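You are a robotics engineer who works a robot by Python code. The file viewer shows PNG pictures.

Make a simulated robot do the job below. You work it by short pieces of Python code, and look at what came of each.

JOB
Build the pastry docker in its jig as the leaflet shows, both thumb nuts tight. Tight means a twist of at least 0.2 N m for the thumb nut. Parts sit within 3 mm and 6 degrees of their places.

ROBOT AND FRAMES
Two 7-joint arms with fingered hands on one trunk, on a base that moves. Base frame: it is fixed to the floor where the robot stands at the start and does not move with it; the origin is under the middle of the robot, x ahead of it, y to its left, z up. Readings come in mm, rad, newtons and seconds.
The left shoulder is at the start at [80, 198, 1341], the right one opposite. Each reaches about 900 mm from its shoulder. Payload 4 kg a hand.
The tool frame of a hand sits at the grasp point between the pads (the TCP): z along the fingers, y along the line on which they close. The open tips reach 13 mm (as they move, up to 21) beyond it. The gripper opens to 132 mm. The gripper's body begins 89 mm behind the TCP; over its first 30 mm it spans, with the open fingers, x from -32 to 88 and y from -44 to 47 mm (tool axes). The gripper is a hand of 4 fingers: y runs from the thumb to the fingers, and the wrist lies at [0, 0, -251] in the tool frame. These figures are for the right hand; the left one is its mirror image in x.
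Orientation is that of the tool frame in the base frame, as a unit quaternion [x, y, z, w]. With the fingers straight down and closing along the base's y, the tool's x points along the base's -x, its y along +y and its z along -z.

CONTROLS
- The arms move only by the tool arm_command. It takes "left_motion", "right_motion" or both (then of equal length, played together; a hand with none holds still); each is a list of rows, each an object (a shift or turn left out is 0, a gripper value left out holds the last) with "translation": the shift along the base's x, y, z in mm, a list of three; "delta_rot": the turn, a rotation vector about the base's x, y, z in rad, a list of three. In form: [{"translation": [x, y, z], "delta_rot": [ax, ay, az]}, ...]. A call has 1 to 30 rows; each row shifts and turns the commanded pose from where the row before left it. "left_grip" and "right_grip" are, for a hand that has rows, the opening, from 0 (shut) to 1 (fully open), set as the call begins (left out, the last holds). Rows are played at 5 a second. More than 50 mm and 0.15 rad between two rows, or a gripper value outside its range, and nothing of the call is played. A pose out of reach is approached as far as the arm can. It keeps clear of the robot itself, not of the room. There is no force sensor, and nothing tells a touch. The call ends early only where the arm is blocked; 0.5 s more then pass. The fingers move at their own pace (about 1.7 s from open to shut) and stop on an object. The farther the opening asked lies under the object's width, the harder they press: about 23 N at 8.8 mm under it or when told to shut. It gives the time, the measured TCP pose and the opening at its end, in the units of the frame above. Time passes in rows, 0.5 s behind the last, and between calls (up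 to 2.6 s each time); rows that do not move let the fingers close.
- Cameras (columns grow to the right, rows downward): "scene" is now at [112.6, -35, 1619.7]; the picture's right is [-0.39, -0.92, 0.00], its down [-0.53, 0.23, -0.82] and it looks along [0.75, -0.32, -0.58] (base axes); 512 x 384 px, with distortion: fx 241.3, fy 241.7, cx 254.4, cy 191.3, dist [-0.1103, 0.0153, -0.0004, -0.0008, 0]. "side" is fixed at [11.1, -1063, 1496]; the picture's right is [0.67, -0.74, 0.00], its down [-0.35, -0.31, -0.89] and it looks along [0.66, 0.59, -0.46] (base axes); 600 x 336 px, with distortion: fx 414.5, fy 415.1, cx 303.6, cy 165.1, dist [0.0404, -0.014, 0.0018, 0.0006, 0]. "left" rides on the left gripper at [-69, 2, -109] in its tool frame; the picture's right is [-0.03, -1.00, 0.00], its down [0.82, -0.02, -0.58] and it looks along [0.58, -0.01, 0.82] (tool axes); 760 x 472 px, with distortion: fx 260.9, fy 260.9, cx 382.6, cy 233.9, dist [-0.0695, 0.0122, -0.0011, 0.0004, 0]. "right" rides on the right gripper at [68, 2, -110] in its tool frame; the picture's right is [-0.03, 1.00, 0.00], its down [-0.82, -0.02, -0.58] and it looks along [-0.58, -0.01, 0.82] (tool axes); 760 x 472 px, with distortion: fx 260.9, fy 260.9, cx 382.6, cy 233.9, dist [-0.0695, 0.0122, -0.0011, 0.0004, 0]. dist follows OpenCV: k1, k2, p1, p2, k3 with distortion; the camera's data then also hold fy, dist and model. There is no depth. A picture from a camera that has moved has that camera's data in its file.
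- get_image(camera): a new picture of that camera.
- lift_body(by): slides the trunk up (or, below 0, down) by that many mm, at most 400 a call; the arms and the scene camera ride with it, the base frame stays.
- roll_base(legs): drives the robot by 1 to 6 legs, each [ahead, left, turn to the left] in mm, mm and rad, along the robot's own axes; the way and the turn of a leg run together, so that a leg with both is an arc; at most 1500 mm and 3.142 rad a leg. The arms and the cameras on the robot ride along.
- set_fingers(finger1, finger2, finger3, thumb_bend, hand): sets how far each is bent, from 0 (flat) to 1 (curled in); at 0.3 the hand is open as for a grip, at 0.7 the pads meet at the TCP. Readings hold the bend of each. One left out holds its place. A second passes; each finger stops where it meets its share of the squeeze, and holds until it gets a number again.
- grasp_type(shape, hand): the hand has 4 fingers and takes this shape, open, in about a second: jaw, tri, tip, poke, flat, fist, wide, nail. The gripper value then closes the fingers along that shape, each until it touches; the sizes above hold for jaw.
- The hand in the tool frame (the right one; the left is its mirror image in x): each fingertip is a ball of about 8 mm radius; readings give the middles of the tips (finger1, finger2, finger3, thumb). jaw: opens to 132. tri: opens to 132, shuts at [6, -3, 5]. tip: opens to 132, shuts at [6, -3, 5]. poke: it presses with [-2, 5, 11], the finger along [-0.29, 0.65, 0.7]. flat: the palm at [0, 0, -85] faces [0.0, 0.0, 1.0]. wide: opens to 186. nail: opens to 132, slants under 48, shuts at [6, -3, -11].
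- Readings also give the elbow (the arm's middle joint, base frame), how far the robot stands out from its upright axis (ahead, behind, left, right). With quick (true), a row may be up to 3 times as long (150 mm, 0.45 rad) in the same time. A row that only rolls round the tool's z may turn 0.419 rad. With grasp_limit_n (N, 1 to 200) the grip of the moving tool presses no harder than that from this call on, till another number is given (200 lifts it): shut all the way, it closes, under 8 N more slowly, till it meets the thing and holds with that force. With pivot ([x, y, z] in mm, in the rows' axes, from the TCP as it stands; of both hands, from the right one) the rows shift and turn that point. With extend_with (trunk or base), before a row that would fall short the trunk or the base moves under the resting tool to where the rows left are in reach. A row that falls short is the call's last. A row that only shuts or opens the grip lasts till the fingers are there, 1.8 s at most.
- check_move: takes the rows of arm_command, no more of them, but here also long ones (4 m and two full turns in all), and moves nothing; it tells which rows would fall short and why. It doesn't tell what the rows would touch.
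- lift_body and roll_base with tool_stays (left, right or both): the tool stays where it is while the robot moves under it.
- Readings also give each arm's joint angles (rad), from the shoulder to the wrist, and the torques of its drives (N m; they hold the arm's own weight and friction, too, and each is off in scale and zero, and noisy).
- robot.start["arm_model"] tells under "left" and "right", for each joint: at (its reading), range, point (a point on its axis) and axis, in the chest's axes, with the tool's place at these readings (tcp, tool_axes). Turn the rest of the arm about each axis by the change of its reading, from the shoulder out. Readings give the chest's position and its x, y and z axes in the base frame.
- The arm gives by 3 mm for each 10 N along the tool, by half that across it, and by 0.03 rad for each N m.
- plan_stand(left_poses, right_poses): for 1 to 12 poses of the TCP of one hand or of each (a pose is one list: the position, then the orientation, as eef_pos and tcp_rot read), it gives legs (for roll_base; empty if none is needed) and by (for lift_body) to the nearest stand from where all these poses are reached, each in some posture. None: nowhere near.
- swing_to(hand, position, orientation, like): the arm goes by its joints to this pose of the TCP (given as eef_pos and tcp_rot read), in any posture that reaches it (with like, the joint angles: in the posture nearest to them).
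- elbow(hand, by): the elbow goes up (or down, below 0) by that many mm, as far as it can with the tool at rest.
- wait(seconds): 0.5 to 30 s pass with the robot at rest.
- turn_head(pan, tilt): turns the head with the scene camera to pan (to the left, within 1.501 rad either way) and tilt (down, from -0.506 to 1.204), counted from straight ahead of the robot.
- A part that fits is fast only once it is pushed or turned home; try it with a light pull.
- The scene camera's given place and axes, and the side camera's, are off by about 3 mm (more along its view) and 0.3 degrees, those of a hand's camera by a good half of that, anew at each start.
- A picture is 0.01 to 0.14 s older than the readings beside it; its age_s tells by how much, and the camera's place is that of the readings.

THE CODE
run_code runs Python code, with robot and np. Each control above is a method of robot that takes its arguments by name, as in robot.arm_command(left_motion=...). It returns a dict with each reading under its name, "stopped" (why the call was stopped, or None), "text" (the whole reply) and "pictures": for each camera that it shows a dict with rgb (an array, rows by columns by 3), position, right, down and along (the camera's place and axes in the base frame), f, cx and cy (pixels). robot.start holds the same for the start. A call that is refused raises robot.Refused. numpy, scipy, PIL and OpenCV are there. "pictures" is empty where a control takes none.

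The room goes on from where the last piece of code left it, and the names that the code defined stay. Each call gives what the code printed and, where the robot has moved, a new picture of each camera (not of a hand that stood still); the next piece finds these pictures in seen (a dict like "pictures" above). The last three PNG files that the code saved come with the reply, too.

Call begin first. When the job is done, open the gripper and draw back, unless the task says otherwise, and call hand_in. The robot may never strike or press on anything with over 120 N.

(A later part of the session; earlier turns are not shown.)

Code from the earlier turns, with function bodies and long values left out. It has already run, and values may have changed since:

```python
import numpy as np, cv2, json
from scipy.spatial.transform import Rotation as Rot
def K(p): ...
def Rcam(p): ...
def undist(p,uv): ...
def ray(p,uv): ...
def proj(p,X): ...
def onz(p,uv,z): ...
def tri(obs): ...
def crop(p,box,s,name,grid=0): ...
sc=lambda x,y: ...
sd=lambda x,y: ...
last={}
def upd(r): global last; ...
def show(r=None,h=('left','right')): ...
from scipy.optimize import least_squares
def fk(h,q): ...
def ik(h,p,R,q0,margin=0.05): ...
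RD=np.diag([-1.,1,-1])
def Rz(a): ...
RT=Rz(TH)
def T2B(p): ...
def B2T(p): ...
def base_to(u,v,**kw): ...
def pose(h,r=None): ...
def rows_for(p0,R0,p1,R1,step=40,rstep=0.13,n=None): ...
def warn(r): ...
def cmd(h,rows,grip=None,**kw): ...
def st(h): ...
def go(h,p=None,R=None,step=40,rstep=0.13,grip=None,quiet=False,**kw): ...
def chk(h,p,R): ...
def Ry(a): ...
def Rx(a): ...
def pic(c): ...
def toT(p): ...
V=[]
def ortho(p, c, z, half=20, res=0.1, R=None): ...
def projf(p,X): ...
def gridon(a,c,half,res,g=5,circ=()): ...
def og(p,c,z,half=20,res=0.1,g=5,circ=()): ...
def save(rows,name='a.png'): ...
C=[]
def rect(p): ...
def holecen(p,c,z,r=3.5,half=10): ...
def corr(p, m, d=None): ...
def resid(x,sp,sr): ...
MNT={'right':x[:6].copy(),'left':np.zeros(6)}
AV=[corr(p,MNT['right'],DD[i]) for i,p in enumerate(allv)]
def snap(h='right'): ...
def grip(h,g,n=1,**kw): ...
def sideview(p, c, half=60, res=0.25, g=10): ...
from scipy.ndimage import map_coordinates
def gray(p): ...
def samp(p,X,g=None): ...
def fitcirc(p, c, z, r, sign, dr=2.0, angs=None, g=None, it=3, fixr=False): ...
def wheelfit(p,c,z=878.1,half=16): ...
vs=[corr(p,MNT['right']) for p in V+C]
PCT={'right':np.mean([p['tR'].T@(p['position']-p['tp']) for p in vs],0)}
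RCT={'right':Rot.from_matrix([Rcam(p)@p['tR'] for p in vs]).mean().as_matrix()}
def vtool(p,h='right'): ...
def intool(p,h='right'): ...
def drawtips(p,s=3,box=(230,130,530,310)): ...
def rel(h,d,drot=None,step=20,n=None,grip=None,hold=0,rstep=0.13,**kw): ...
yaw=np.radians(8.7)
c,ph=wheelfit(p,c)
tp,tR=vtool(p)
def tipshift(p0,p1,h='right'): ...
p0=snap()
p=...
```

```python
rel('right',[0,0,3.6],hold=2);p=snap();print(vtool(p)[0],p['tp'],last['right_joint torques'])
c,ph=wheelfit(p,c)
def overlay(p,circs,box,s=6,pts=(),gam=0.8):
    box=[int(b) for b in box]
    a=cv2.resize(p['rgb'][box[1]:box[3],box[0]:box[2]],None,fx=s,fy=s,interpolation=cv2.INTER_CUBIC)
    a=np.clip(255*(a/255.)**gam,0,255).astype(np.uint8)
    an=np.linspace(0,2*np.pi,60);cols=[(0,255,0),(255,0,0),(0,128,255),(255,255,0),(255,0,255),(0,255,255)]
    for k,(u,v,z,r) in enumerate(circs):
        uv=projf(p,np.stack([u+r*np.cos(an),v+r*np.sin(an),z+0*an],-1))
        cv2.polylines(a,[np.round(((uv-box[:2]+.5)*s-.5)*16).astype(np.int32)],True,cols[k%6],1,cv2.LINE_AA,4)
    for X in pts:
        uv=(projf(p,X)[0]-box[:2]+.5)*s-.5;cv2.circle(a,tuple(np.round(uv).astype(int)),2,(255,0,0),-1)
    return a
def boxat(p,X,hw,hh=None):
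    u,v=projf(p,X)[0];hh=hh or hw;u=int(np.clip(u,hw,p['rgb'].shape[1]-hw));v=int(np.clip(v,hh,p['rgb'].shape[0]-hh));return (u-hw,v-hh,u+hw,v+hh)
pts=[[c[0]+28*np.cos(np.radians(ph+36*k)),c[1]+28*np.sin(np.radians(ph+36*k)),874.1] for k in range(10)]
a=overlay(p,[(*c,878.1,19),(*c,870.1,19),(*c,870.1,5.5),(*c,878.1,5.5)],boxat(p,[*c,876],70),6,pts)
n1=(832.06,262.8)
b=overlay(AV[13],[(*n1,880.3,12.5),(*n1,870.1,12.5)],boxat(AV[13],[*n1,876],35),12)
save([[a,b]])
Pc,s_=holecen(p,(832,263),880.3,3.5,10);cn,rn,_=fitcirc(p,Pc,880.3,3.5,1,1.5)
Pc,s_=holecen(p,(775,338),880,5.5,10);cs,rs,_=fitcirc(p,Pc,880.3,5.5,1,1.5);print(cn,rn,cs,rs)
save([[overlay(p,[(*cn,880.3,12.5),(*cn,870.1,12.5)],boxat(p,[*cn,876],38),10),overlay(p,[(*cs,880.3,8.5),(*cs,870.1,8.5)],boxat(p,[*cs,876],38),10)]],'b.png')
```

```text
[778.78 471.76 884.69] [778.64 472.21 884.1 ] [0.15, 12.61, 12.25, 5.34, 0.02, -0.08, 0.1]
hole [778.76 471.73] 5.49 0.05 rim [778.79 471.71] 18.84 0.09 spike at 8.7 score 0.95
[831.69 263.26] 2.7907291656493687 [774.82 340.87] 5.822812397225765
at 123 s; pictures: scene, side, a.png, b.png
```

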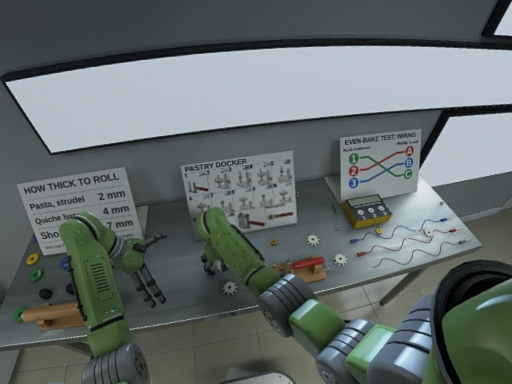

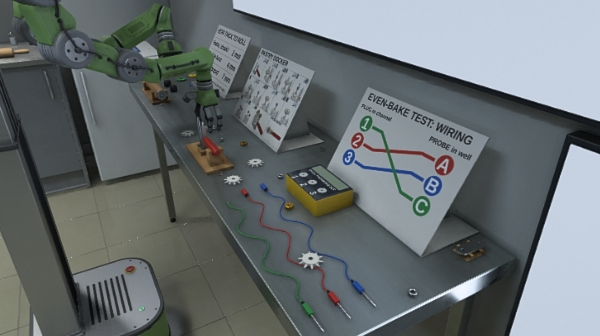

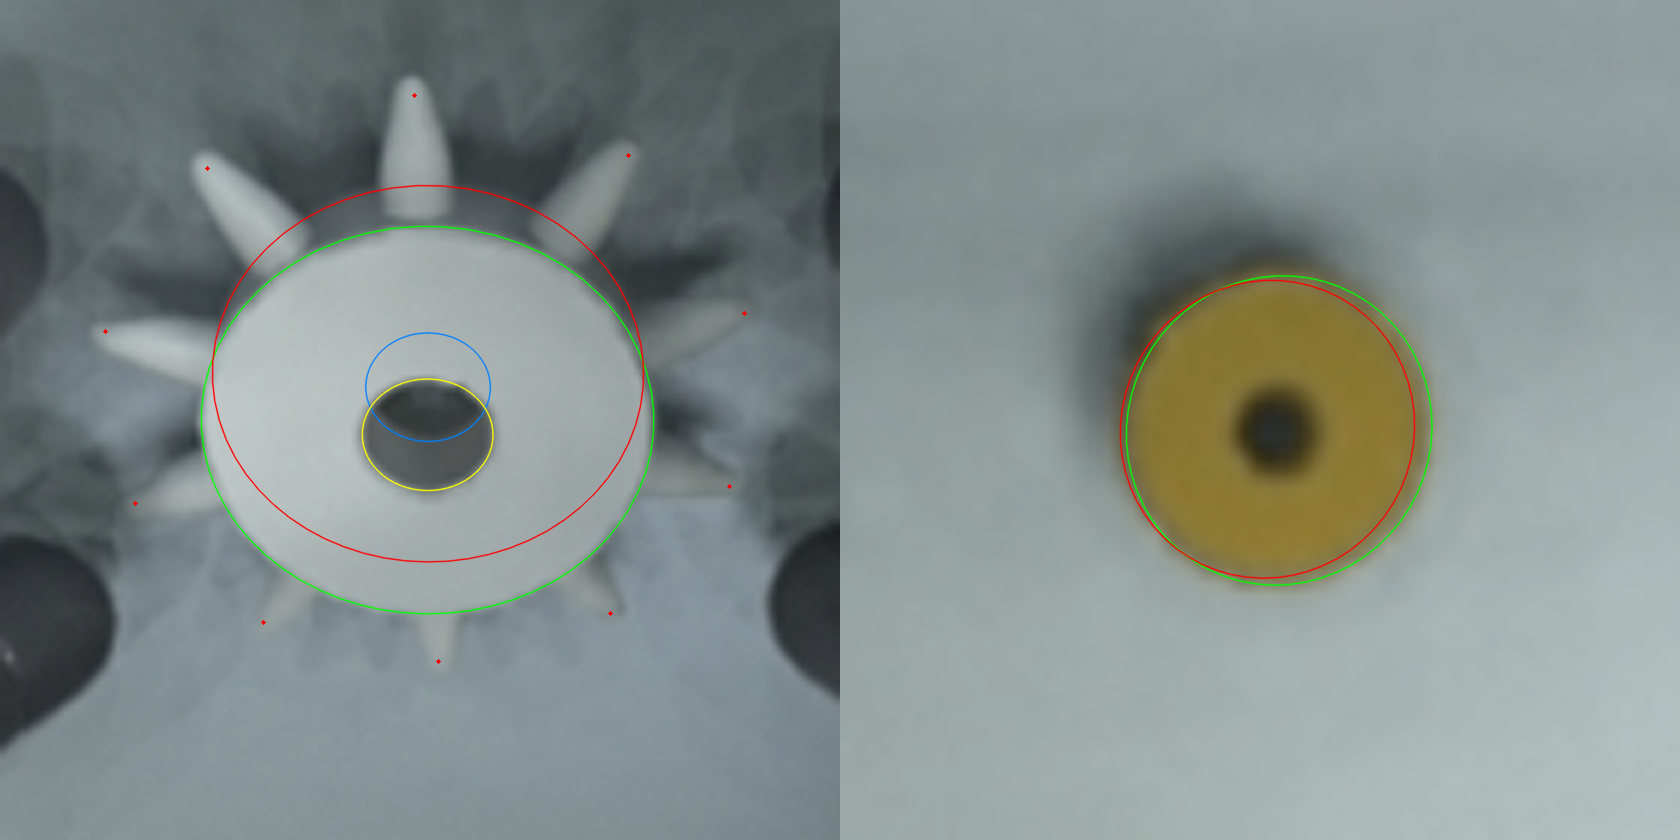

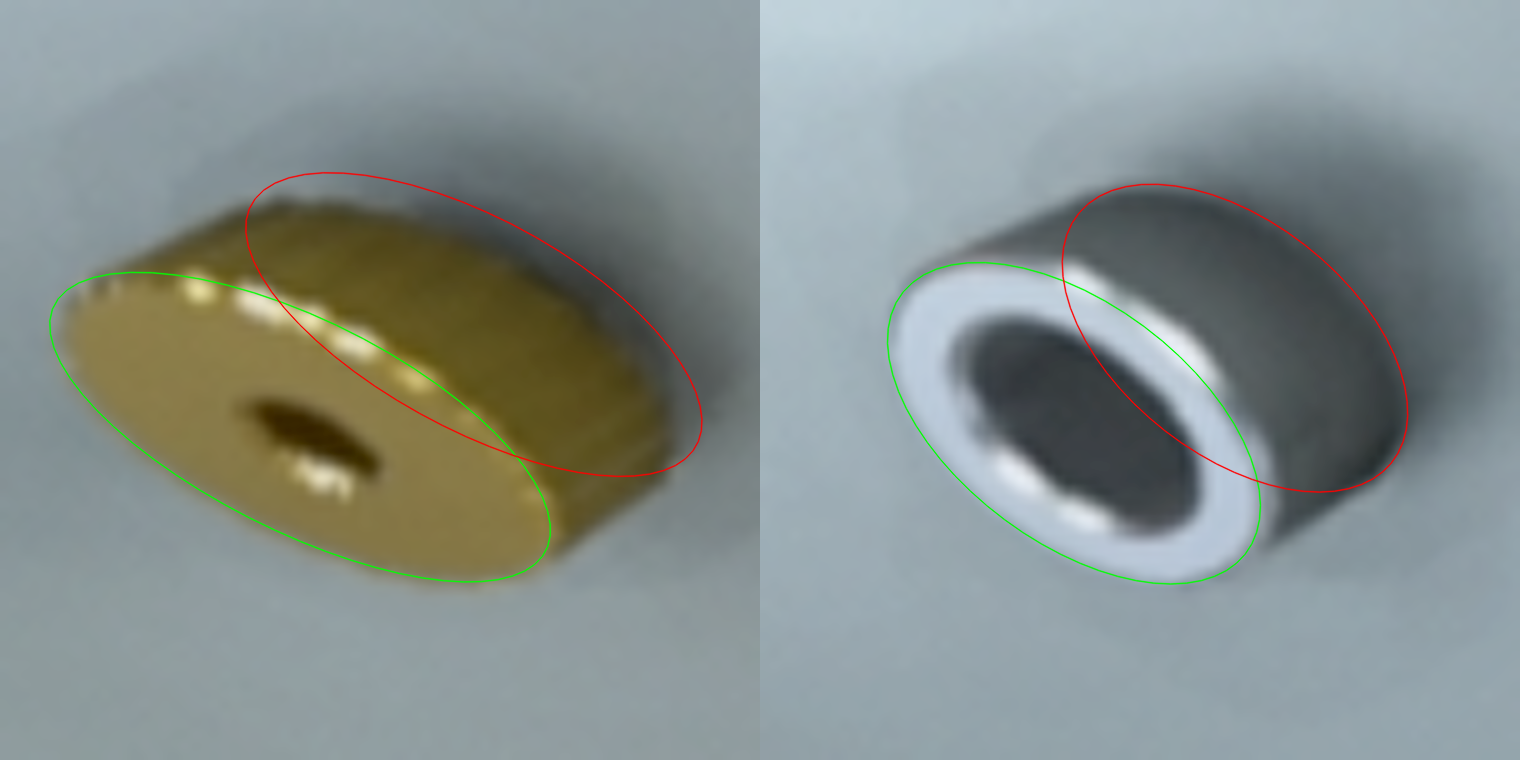

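```python
def big(p,box=(270,120,490,290),s=4,gam=0.8): return overlay(p,[],box,s,gam=gam)
def fing(h='right'): print('w',last[h+'_grip_width'],'tips',np.array(last[h+'_fingertips']).ravel(),'bend',last[h+'_bend'])
r=grip('right',0.0,n=1,grasp_limit_n=6);print(r['text']);pa=snap();fing()
rel('right',[0,0,8],hold=2);pb=snap();fing()
save([[big(pa),big(pb)]])
```

```text
t: 125.0
left_eef_pos: [882.8, 388.9, 1035.4]
left_tcp_rot: [-0.571, 0.783, -0.145, -0.2]
left_grip_width: 186.1
left_shape: wide
left_bend: [0.02, 0.02, 0.02, 0.0]
left_fingertips: [[-17.9, 101.6, -13.2], [17.9, 102.5, -12.9], [18.8, -102.0, -12.9], [-18.6, -101.2, -14.0]]
left_joint angles: [0.283, -0.215, 1.014, 1.185, 2.396, 2.859, -1.319]
left_joint torques: [-0.02, 7.73, 9.87, 4.03, 0.44, 0.12, -0.16]
left_elbow: [624.5, 515.2, 1166.5]
right_eef_pos: [885.8, 210.4, 887.0]
right_tcp_rot: [0.081, 0.997, 0.001, 0.004]
right_grip_width: 25.7
right_shape: jaw
right_bend: [0.64, 0.65, 0.63, 0.63]
right_fingertips: [[18.4, 19.4, 4.4], [-18.5, 17.6, 4.2], [-18.3, -20.1, 4.0], [17.5, -17.2, 4.1]]
right_joint angles: [-0.454, 0.241, 0.654, 0.651, 2.55, 1.861, 1.272]
right_joint torques: [0.24, 12.18, 11.41, 4.03, -0.21, -0.02, 0.08]
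right_elbow: [581.0, 167.2, 1180.2]
right joints allow a turn about the tool's z of: [1.745, -4.363]
trunk travel left (down, up): [-832.0, 8.0]
robot x, y, heading: [374.9, 362.3, -0.323]
stands out: [585.0, 275.0, 370.0, 287.0]
chest position: [377.8, 358.5, 1422.1]
chest axes: [[0.9479, -0.3184, -0.0018], [0.3184, 0.9479, -0.0008], [0.002, 0.0002, 1.0]]
head pan, tilt: [-0.202, 0.799]
w 25.7 tips [ 18.4  19.4   4.4 -18.5  17.6   4.2 -18.3 -20.1   4.   17.5 -17.2   4.1] bend [0.64, 0.65, 0.63, 0.63]
w 23.0 tips [ 18.1  18.    3.3 -18.5  17.6   4.2 -18.  -20.9   4.7  19.  -17.1   4.9] bend [0.64, 0.65, 0.63, 0.63]
at 126 s; pictures: scene, right, side, a.png
```

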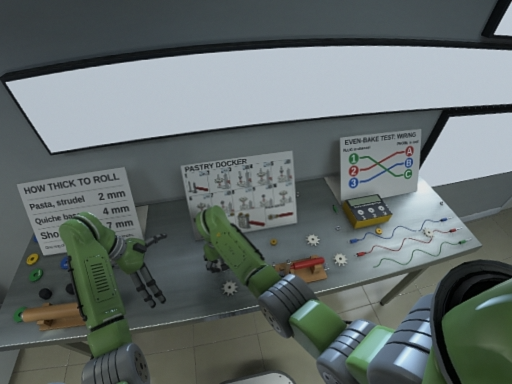

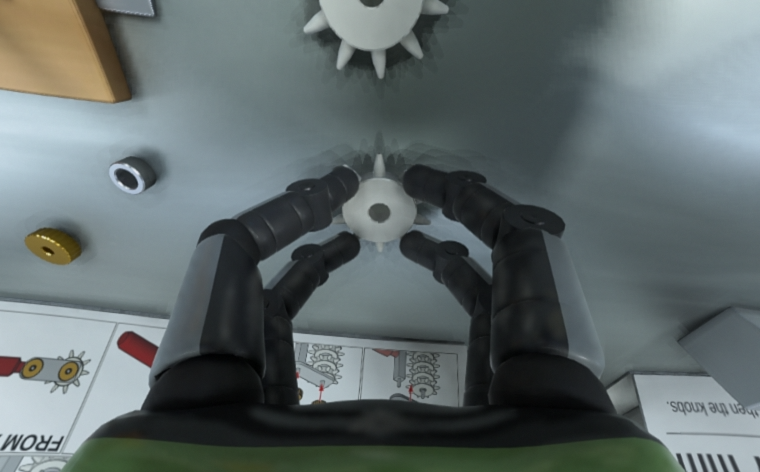

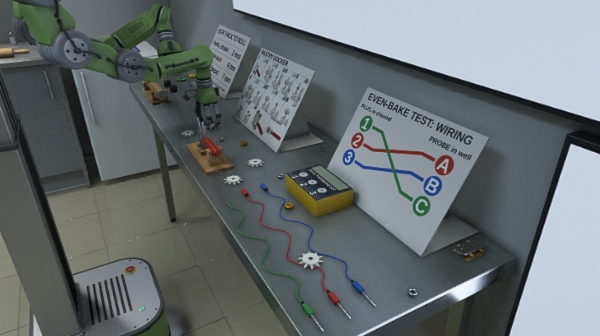

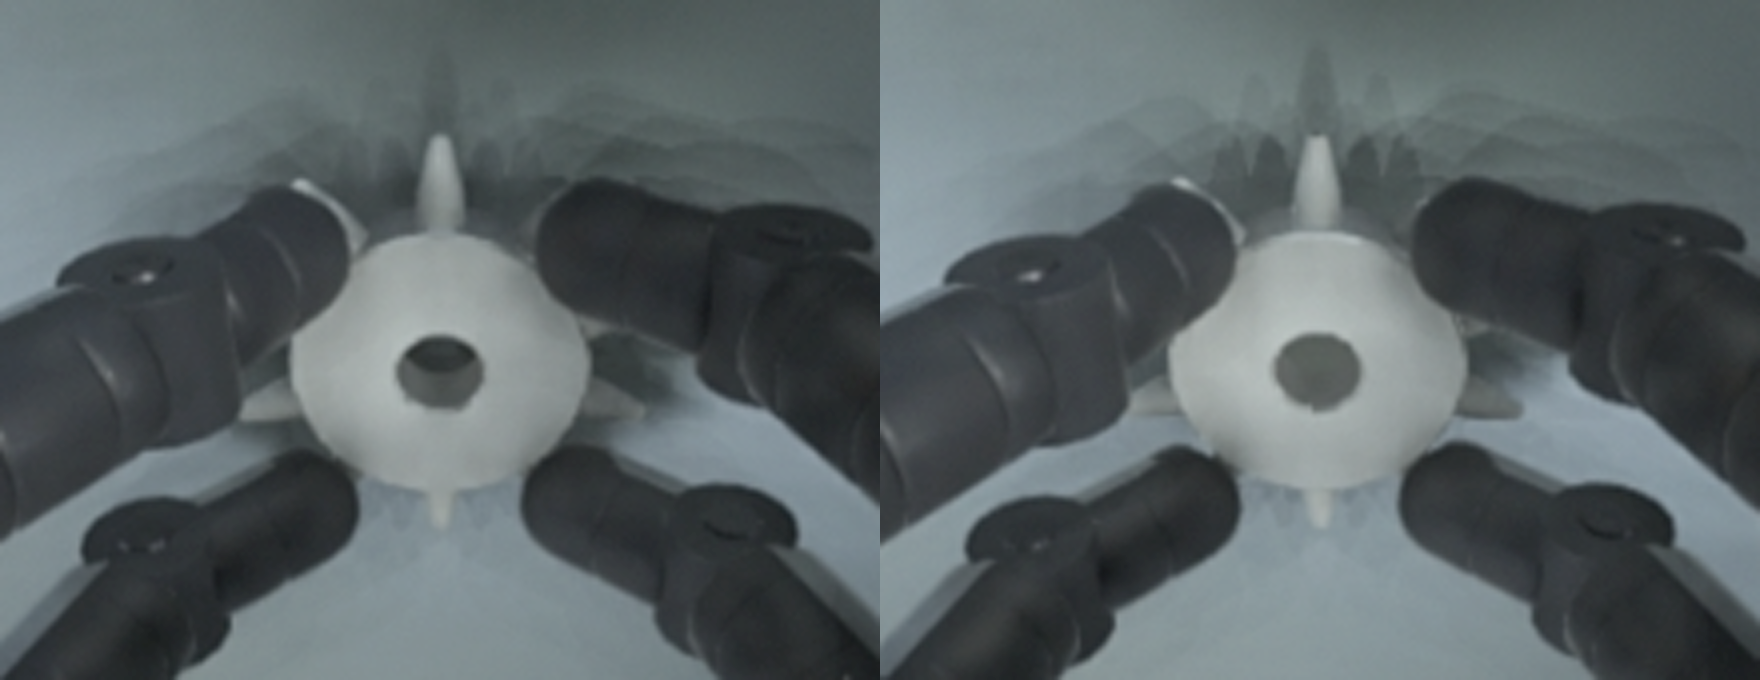

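```python
def fit3(p,c0,z0,specs,h='right'):
    # fit a round part in the tool frame: specs=[(r,sign,angles)], returns centre and z from the apparent size of the first
    q=intool(p,h);g=gray(p);c=np.array(c0,float);z=z0
    for it in range(3):
        r,sg,an=specs[0]
        c,rr,e=fitcirc(q,c,z,r,sg,1.5,an,g)
        k=r/rr;cp=q['position'];c=cp[:2]+(c-cp[:2])*k;z=cp[2]+(z-cp[2])*k
    out=[np.r_[c,z],round(e,2)]
    for r,sg,an in specs[1:]:
        c2,rr,e=fitcirc(q,c,z,r,sg,1.2,an,g);out+=[c2,round(rr,2),round(e,2)]
    return out
WA=[a for a in range(0,360,3) if min(abs(((a+45)%90)-45),99)<20]
WS=[(18.86,-1,WA),(5.5,1,None)]
print(fit3(p,(0,0),6.5,WS));print(fit3(pa,(0,0),8,WS));print(fit3(pb,(0,0),8,WS))
rel('right',[0,0,6],hold=1);upd(robot.wait(seconds=3));pc=snap();fing();st('right')
print(fit3(pc,(0,0),8,WS))
pl=snap('left')
save([[big(pc),overlay(pl,[],boxat(pl,[779,471,890],55,42),8,gam=0.8)[:672].repeat(1,0)[np.clip(np.arange(680),0,671)]]])
```

```text
[array([-0.13, -0.16,  6.82]), 0.05, array([-0.08, -0.07]), np.float64(5.48), 0.05]
[array([ 0.67, -0.27,  8.1 ]), 0.05, array([ 0.53, -0.14]), np.float64(5.47), 0.05]
[array([ 0.76, -0.49,  8.46]), 0.06, array([ 0.67, -0.45]), np.float64(5.53), 0.05]
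w 22.0 tips [ 18.2  17.8   5.5 -17.8  17.1   5.  -18.  -20.9   4.7  19.  -17.1   4.9] bend [0.64, 0.65, 0.63, 0.64]
right T [779.04 471.29 898.5 ] z [ 0.01  0.   -1.  ] y [-0.15  0.99  0.  ] w 22.0 q [-0.454, 0.225, 0.691, 0.661, 2.529, 1.906, 1.25] chest 1422.4
[array([ 0.18, -0.44,  9.72]), 0.07, array([-0.06, -0.38]), np.float64(5.58), 0.06]
at 129 s; pictures: scene, right, side, a.png
```

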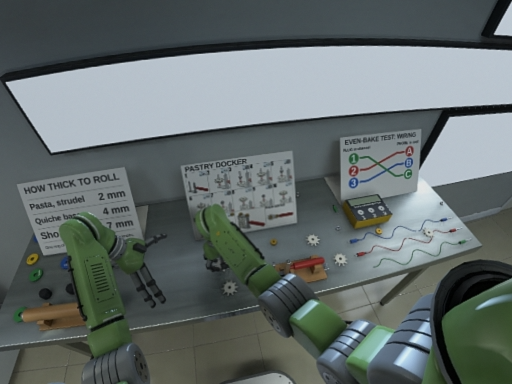

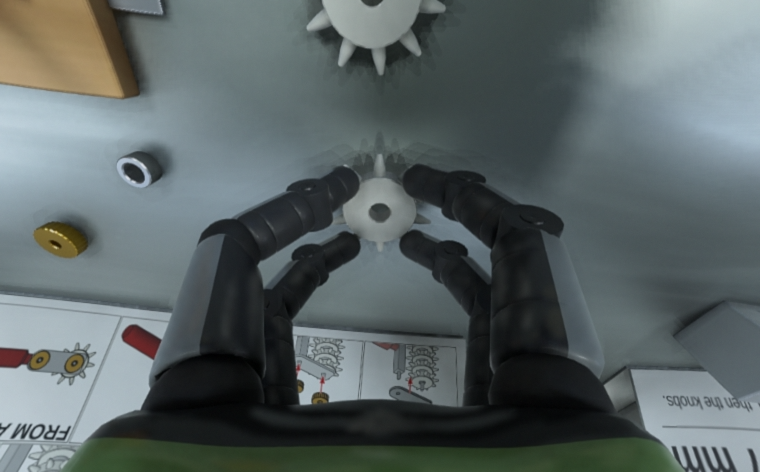

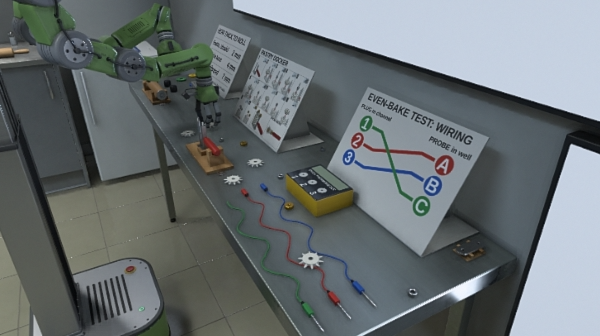

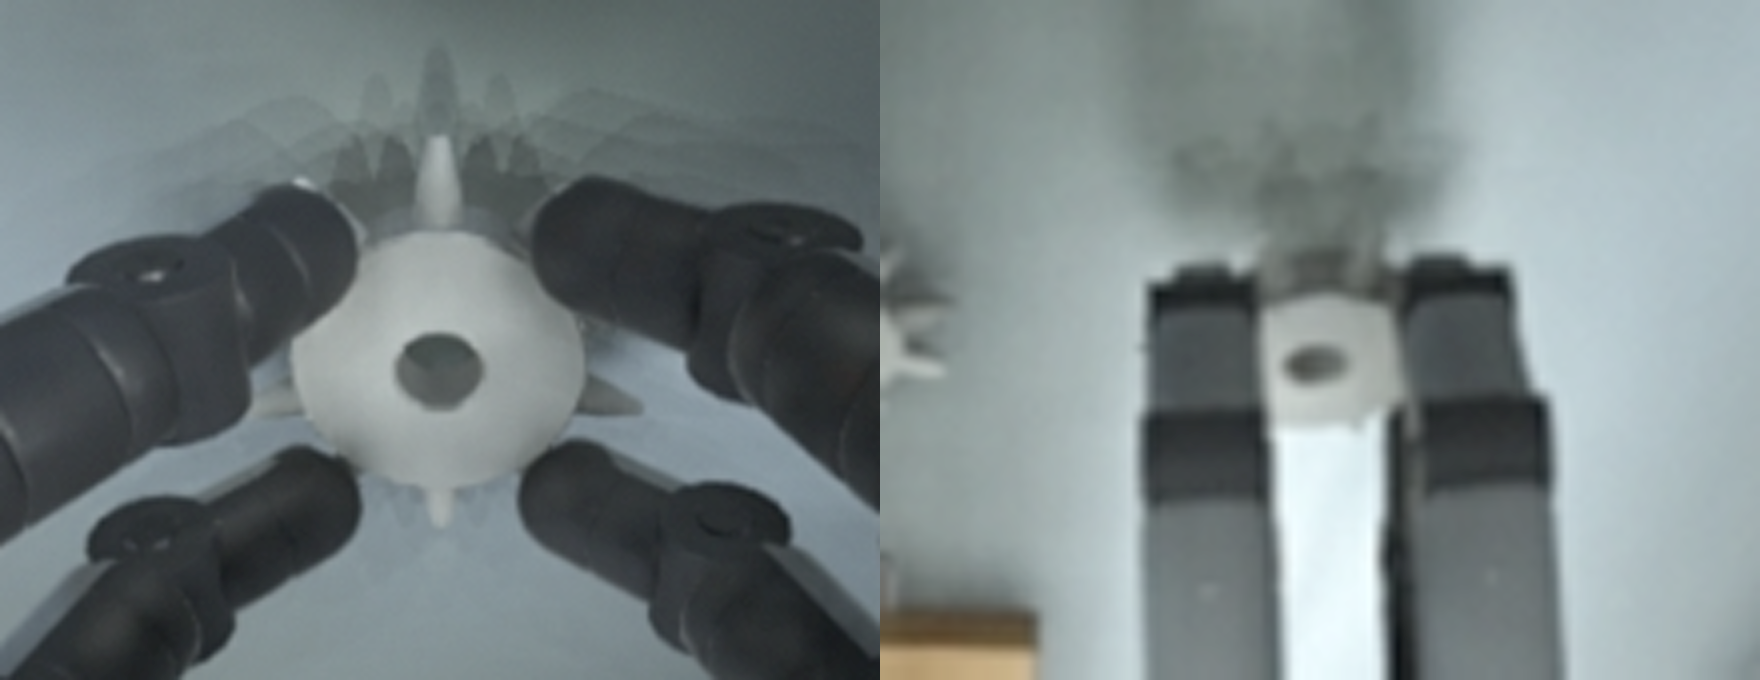

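```python
pd=snap();print(fit3(pd,(0,0),9,WS))
rel('right',[0,0,-10.5],hold=1)
grip('right',0.42);rel('right',[0,0,20],hold=1)
upd(robot.grasp_type(shape='nail',hand='right'))
grip('right',0.35,n=3);fing()
p=snap();c,ph=wheelfit(p,c);tp,tR=vtool(p);print(tp,np.degrees(np.arctan2(tR[1,1],tR[0,1])))
save([[big(pd),big(p)]])
```

```text
[array([ 0.18, -0.44,  9.71]), 0.07, array([-0.06, -0.37]), np.float64(5.59), 0.07]
w 47.5 tips [ 17.4  31.2 -10.8 -18.2  31.2 -11.1 -18.1 -31.  -10.6  19.2 -31.4  -9.9] bend [0.6, 0.6, 0.6, 0.43]
hole [777.75 470.94] 5.54 0.08 rim [777.64 470.97] 18.86 0.09 spike at 6.5 score 0.94
[778.   471.42 907.84] 98.56117109813648
at 136 s; pictures: scene, right, side, a.png
```

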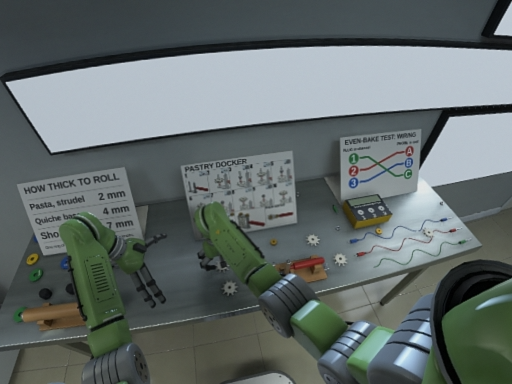

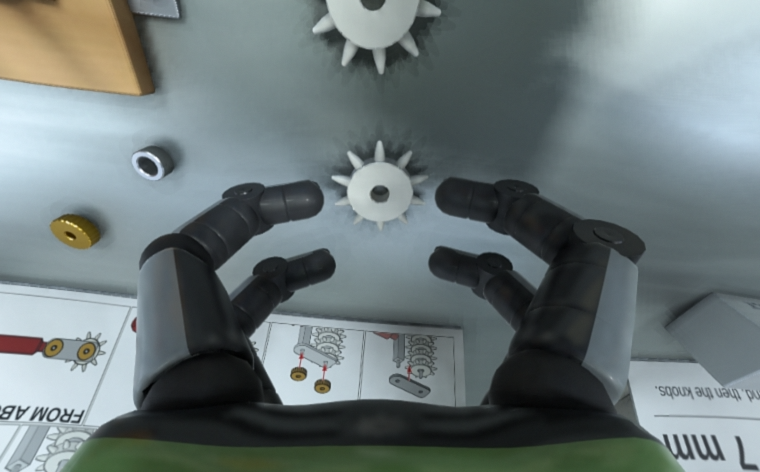

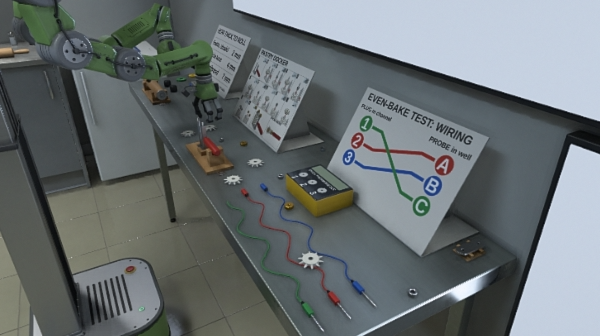

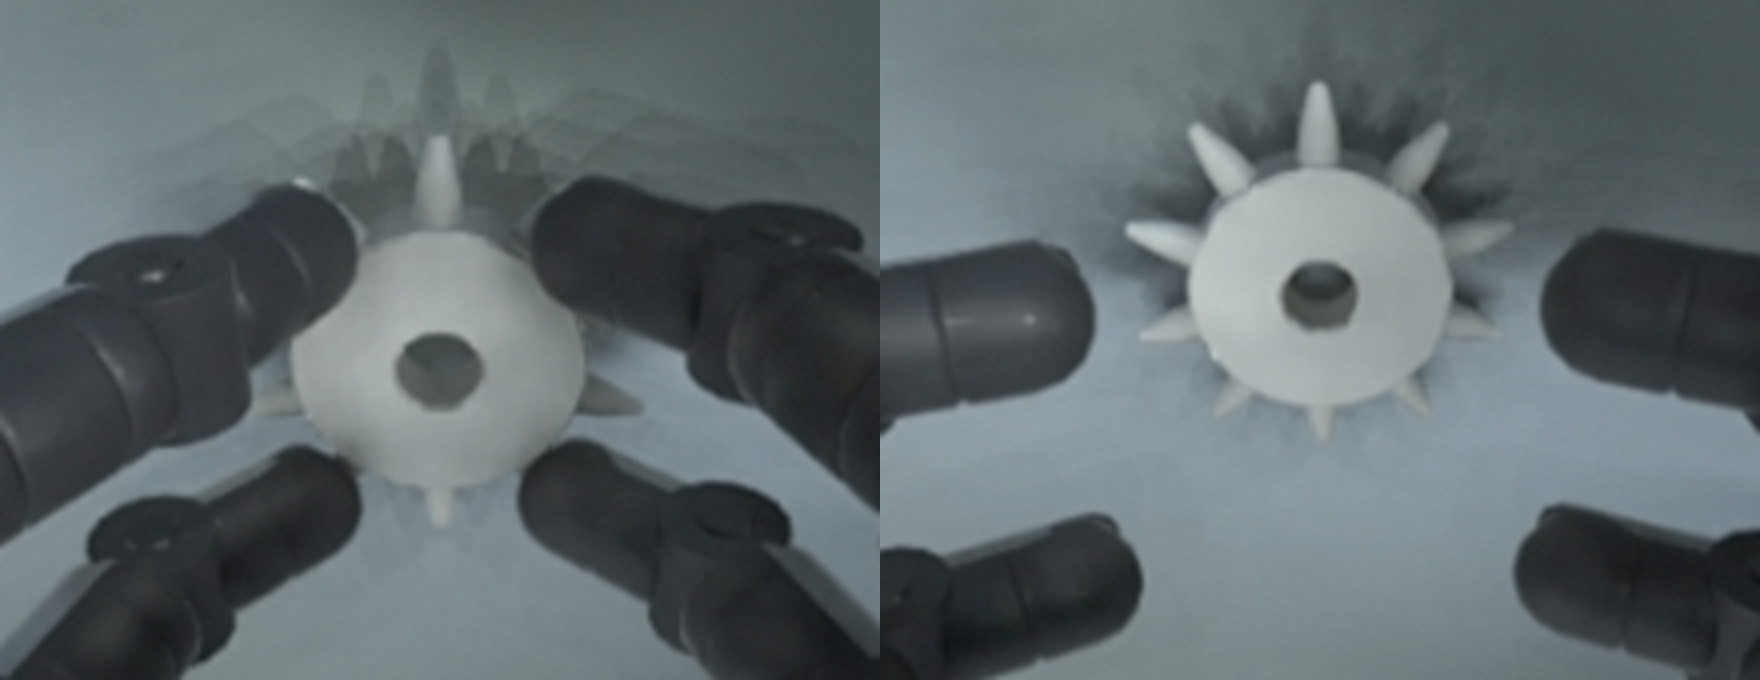

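```python
def tq(h='right'): return np.array(last[h+'_joint torques'])
rel('right',[-0.3,-0.4,874-907.8],drot=[0,0,np.radians(-2)],step=8,hold=2);p0=snap()
print(vtool(p0)[0],p0['tp'],tq());print(fit3(p0,(0,0),-4,WS));t0=tq()
for k in range(6):
    rel('right',[0,0,-1.2],hold=1);p=snap()
    print(k,vtool(p)[0],p['tp'],fit3(p,(0,0),-5,WS)[0],tq()[1:4]-t0[1:4])
    if (tq()[1:4]-t0[1:4]).sum()<-3: break
save([[big(p0),big(p)]])
```

```text
[777.17 472.6  873.68] [777.83 470.48 875.5 ] [ 0.43 13.58 12.99  5.39 -0.09  0.09  0.03]
[array([-0.95, -0.78, -3.88]), 0.05, array([-1.07, -0.76]), np.float64(5.46), 0.05]
0 [777.16 472.48 871.79] [777.25 472.6  872.3 ] [-0.99 -0.75 -5.67] [-0.28 -0.19 -0.12]
1 [777.88 472.98 870.74] [776.86 471.53 871.7 ] [-0.98 -0.24 -6.81] [-0.07 -0.42  0.14]
2 [777.9  471.79 869.53] [778.79 471.42 870.3 ] [-1.02 -0.35 -7.58] [ 0.2  -0.33 -0.57]
3 [778.43 472.6  869.76] [777.21 471.75 870.2 ] [-0.08 -0.11 -8.36] [-0.41 -0.1  -0.23]
4 [778.05 472.17 868.28] [777.56 471.65 869.6 ] [-0.21 -0.06 -9.87] [ 0.07 -0.46 -0.16]
5 [778.06 470.99 867.84] [778.44 471.52 868.2 ] [  4.41  -0.07 -12.04] [-0.05  0.   -0.28]
at 141 s; pictures: scene, right, side, a.png
```

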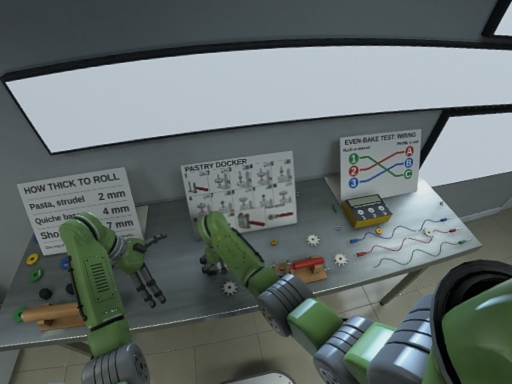

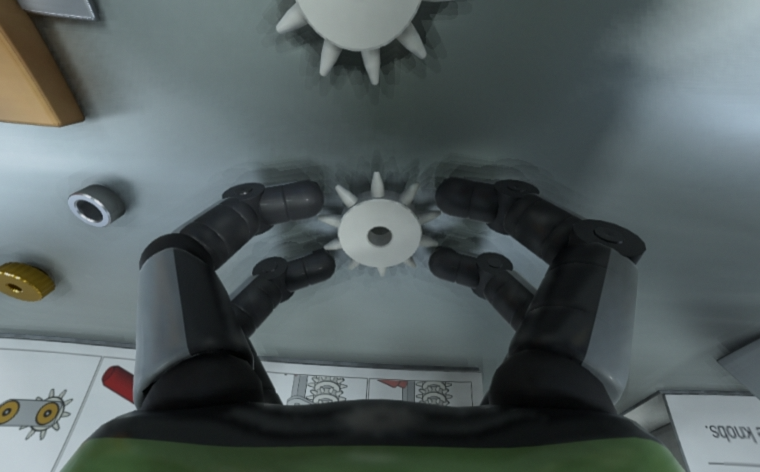

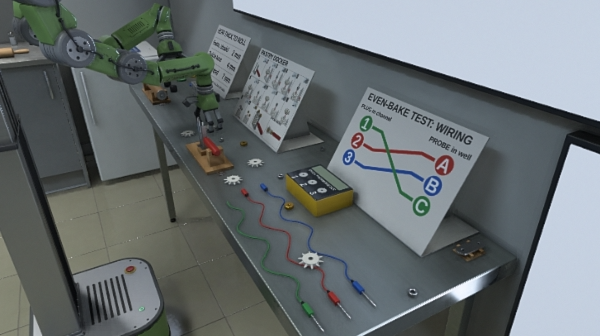

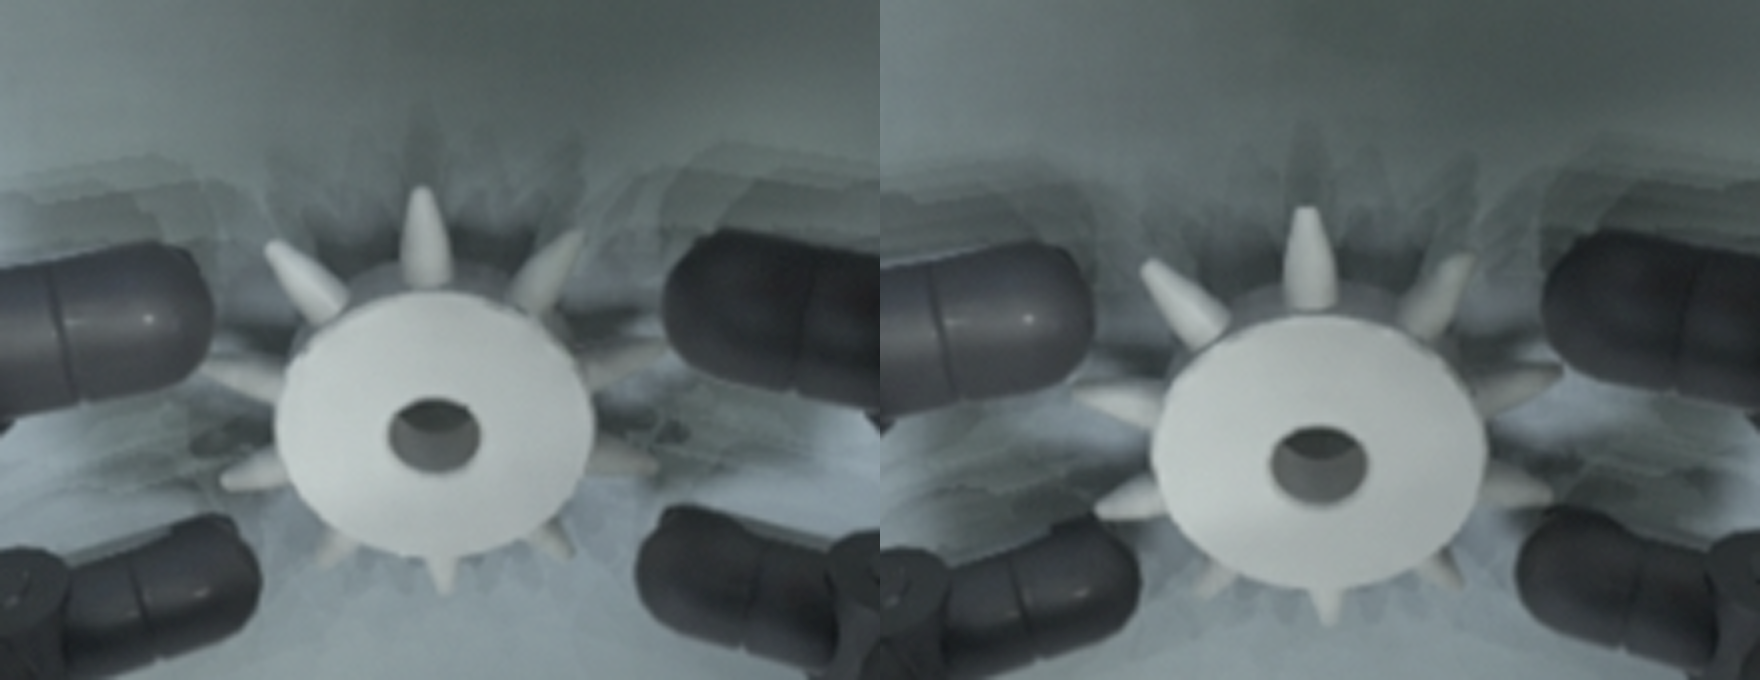

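```python
def seed(p,z,r=5.5,half=10,c=(0,0),h='right'):
    q=intool(p,h);P,s=holecen(q,c,z,r,half);return P[:2]
def wheel_in(p,z): return fit3(p,seed(p,z),z,WS)
print(wheel_in(p,-11))
for k in range(5):
    rel('right',[0,0,-1.0],hold=1);p=snap()
    print(k,vtool(p)[0],p['tp'],wheel_in(p,-12)[0],tq()[1:4]-t0[1:4])
    if (tq()[1:4]-t0[1:4]).sum()<-3: break
```

```text
[array([ -0.38,  -0.13, -10.57]), 0.05, array([-0.55, -0.12]), np.float64(5.49), 0.04]
0 [778.08 471.04 867.53] [778.41 471.61 868.  ] [ -0.49  -0.27 -10.57] [-0.46 -1.33 -1.09]
1 [778.41 471.28 867.1 ] [778.47 471.42 867.8 ] [ -0.42  -0.06 -10.89] [-2.19 -1.84 -1.21]
at 142 s; pictures: scene, side
```

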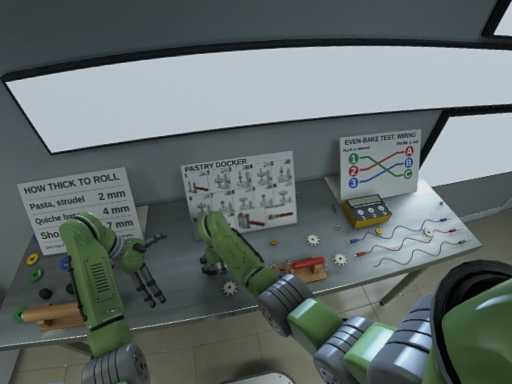

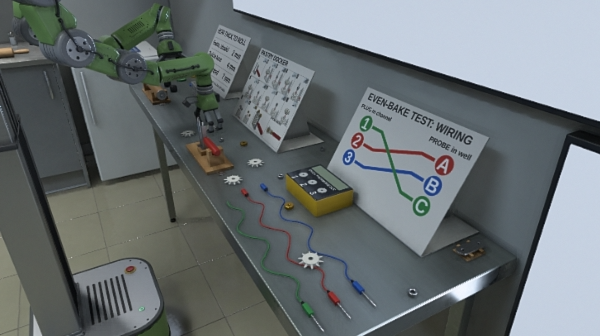

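```python
rel('right',[0,0,0.6]);
grip('right',0.0,n=1,grasp_limit_n=5);pa=snap();fing();print(wheel_in(pa,-10))
rel('right',[0,0,8],hold=2);pb=snap();fing();print(wheel_in(pb,-10))
upd(robot.wait(seconds=4));pc=snap();fing();print(wheel_in(pc,-10))
save([[big(pa),big(pc)]])
```

```text
w 35.0 tips [ 18.3  23.8 -11.5 -17.6  24.1 -11.  -18.4 -24.6 -11.4  18.5 -24.6 -11.1] bend [0.65, 0.65, 0.65, 0.5]
[array([  0.02,   0.35, -11.53]), 0.06, array([-0.11,  0.28]), np.float64(5.48), 0.04]
w 28.6 tips [ 18.3  21.5 -10.8 -18.   21.4 -10.9 -18.6 -21.2 -11.2  18.5 -24.6 -11.1] bend [0.68, 0.68, 0.67, 0.49]
[array([-0.55, -0.88, -8.36]), 0.1, array([-0.65, -0.85]), np.float64(5.48), 0.04]
w 28.5 tips [ 18.3  21.5 -10.8 -18.   21.4 -10.9 -18.6 -21.2 -11.2  18.5 -24.6 -11.1] bend [0.68, 0.68, 0.67, 0.5]
[array([-0.52, -0.95, -8.51]), 0.09, array([-0.52, -0.96]), np.float64(5.47), 0.05]
at 147 s; pictures: scene, right, side, a.png
```

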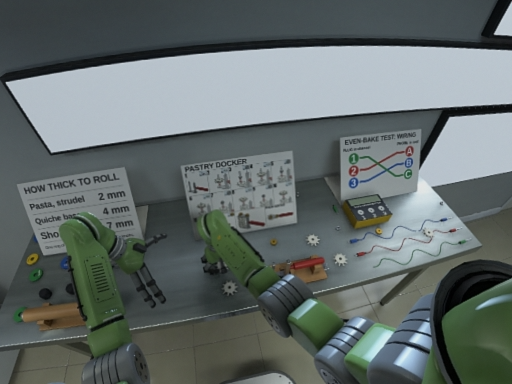

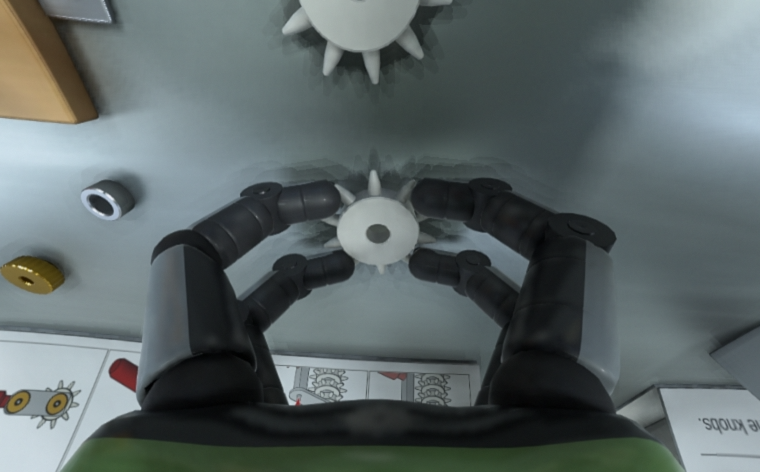

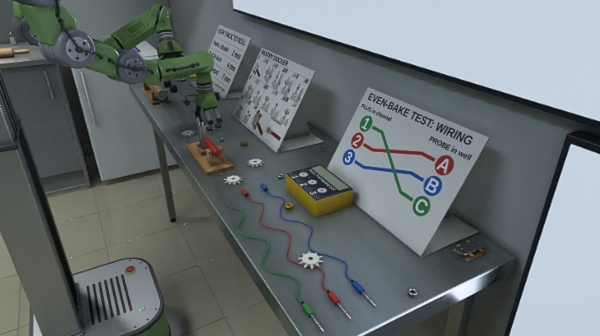

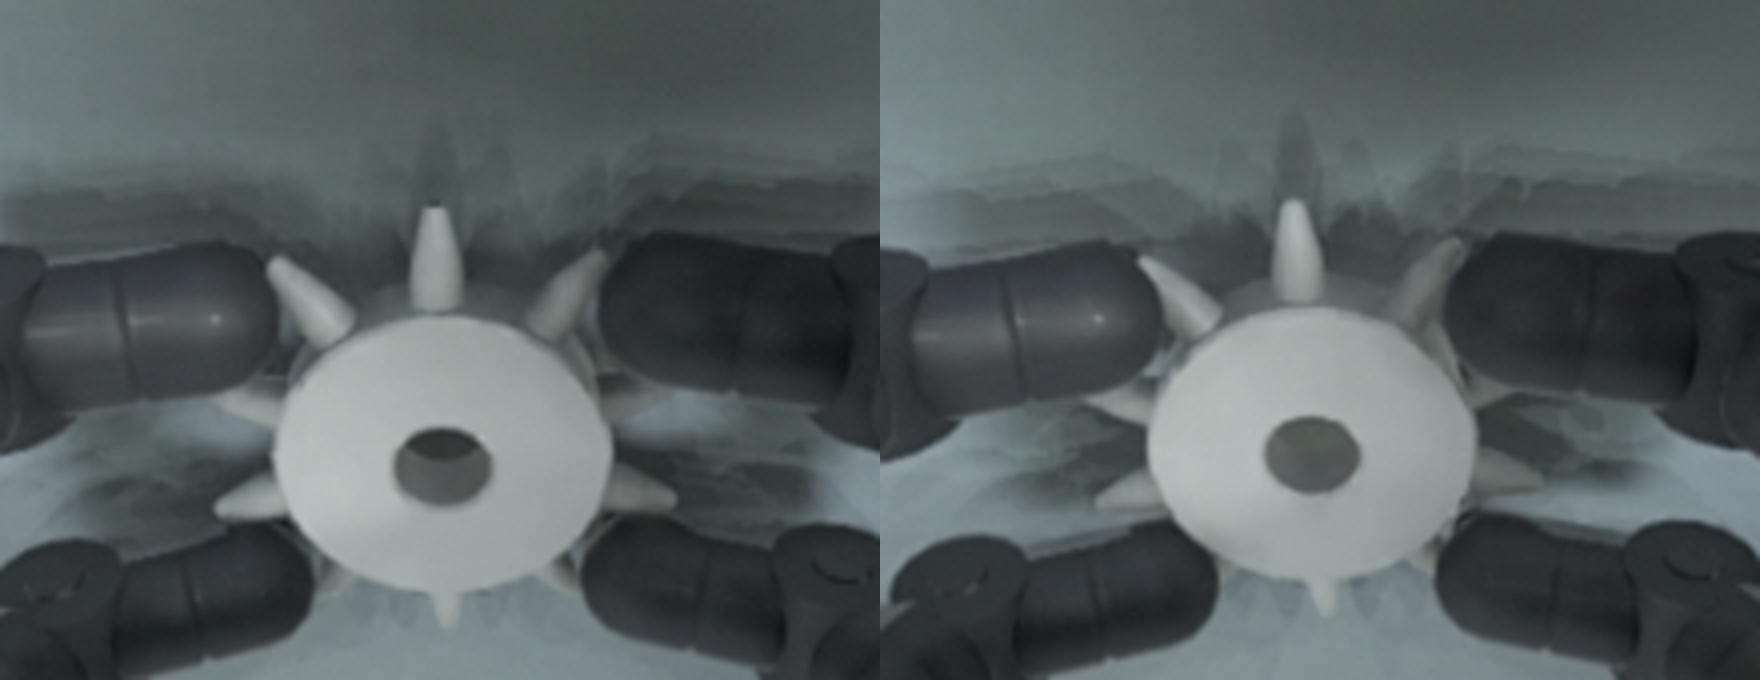

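```python
rel('right',[0,0,30],step=8,hold=2);p=snap();fing();st('right');print(wheel_in(p,-8))
def edgepts(q,c,z,r,sign,angs,dr=1.5,g=None):
    a=np.radians(np.array(angs));d=np.stack([np.cos(a),np.sin(a)],-1);rr=r+np.arange(-dr,dr+.01,0.03)
    X=np.concatenate([np.array(c[:2])+rr[None,:,None]*d[:,None,:],np.full((len(a),len(rr),1),z)],-1)
    s=samp(q,X,g);s=cv2.GaussianBlur(s,(0,0),sigmaX=8,sigmaY=0.01);gr=np.gradient(s,axis=1)*sign
    if sign==0: gr=np.abs(np.gradient(s,axis=1))
    i=gr.argmax(1);w=gr.max(1);w=np.clip(w/np.percentile(w,70),0,1)*((i>2)&(i<len(rr)-3))
    return X[np.arange(len(a)),i],w
def pose5(p,c,specs,h='right'):
    q=intool(p,h);E=[edgepts(q,c,c[2],r,sg,an if an is not None else range(0,360,4))+(r,) for r,sg,an in specs];o=q['position']
    def f(x):
        n=np.array([x[3],x[4],1.]);out=[]
        for P,w,r in E:
            d=P-o;t=((x[:3]-o)@n)/(d@n);out.append(w*(np.linalg.norm(o+d*t[:,None]-x[:3],axis=1)-r))
        return np.concatenate(out)
    s=least_squares(f,np.r_[c,0,0],loss='cauchy',f_scale=0.1)
    return s.x[:3],np.degrees(s.x[3:]),round(float(np.median(np.abs(s.fun))),3)
print('on table',pose5(p0,wheel_in(p0,-4)[0],WS))
print('held',pose5(p,wheel_in(p,-8)[0],WS),pose5(pc,wheel_in(pc,-8)[0],WS))
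pl=snap('left')
save([[big(p),overlay(pl,[],boxat(pl,[779,471,915],55,42),8,gam=0.8)[np.clip(np.arange(680),0,671)]]])
```

```text
w 28.5 tips [ 18.3  21.5 -10.8 -18.   21.4 -10.9 -18.6 -21.2 -11.2  18.5 -24.6 -11.1] bend [0.68, 0.68, 0.67, 0.5]
right T [777.55 470.7  902.9 ] z [ 0.01  0.   -1.  ] y [-0.12  0.99  0.  ] w 28.5 q [-0.454, 0.215, 0.693, 0.689, 2.512, 1.939, 1.269] chest 1422.2
[array([-1.01, -1.01, -7.53]), 0.1, array([-1.16, -0.98]), np.float64(5.58), 0.04]
on table (array([-1.04, -0.79, -3.85]), array([-0.09,  0.38]), 0.053)
held (array([-1.29, -1.02, -7.35]), array([-1.74,  0.32]), 0.051) (array([-0.84, -1.  , -8.07]), array([-0.82,  0.73]), 0.059)
at 149 s; pictures: scene, right, side, a.png
```

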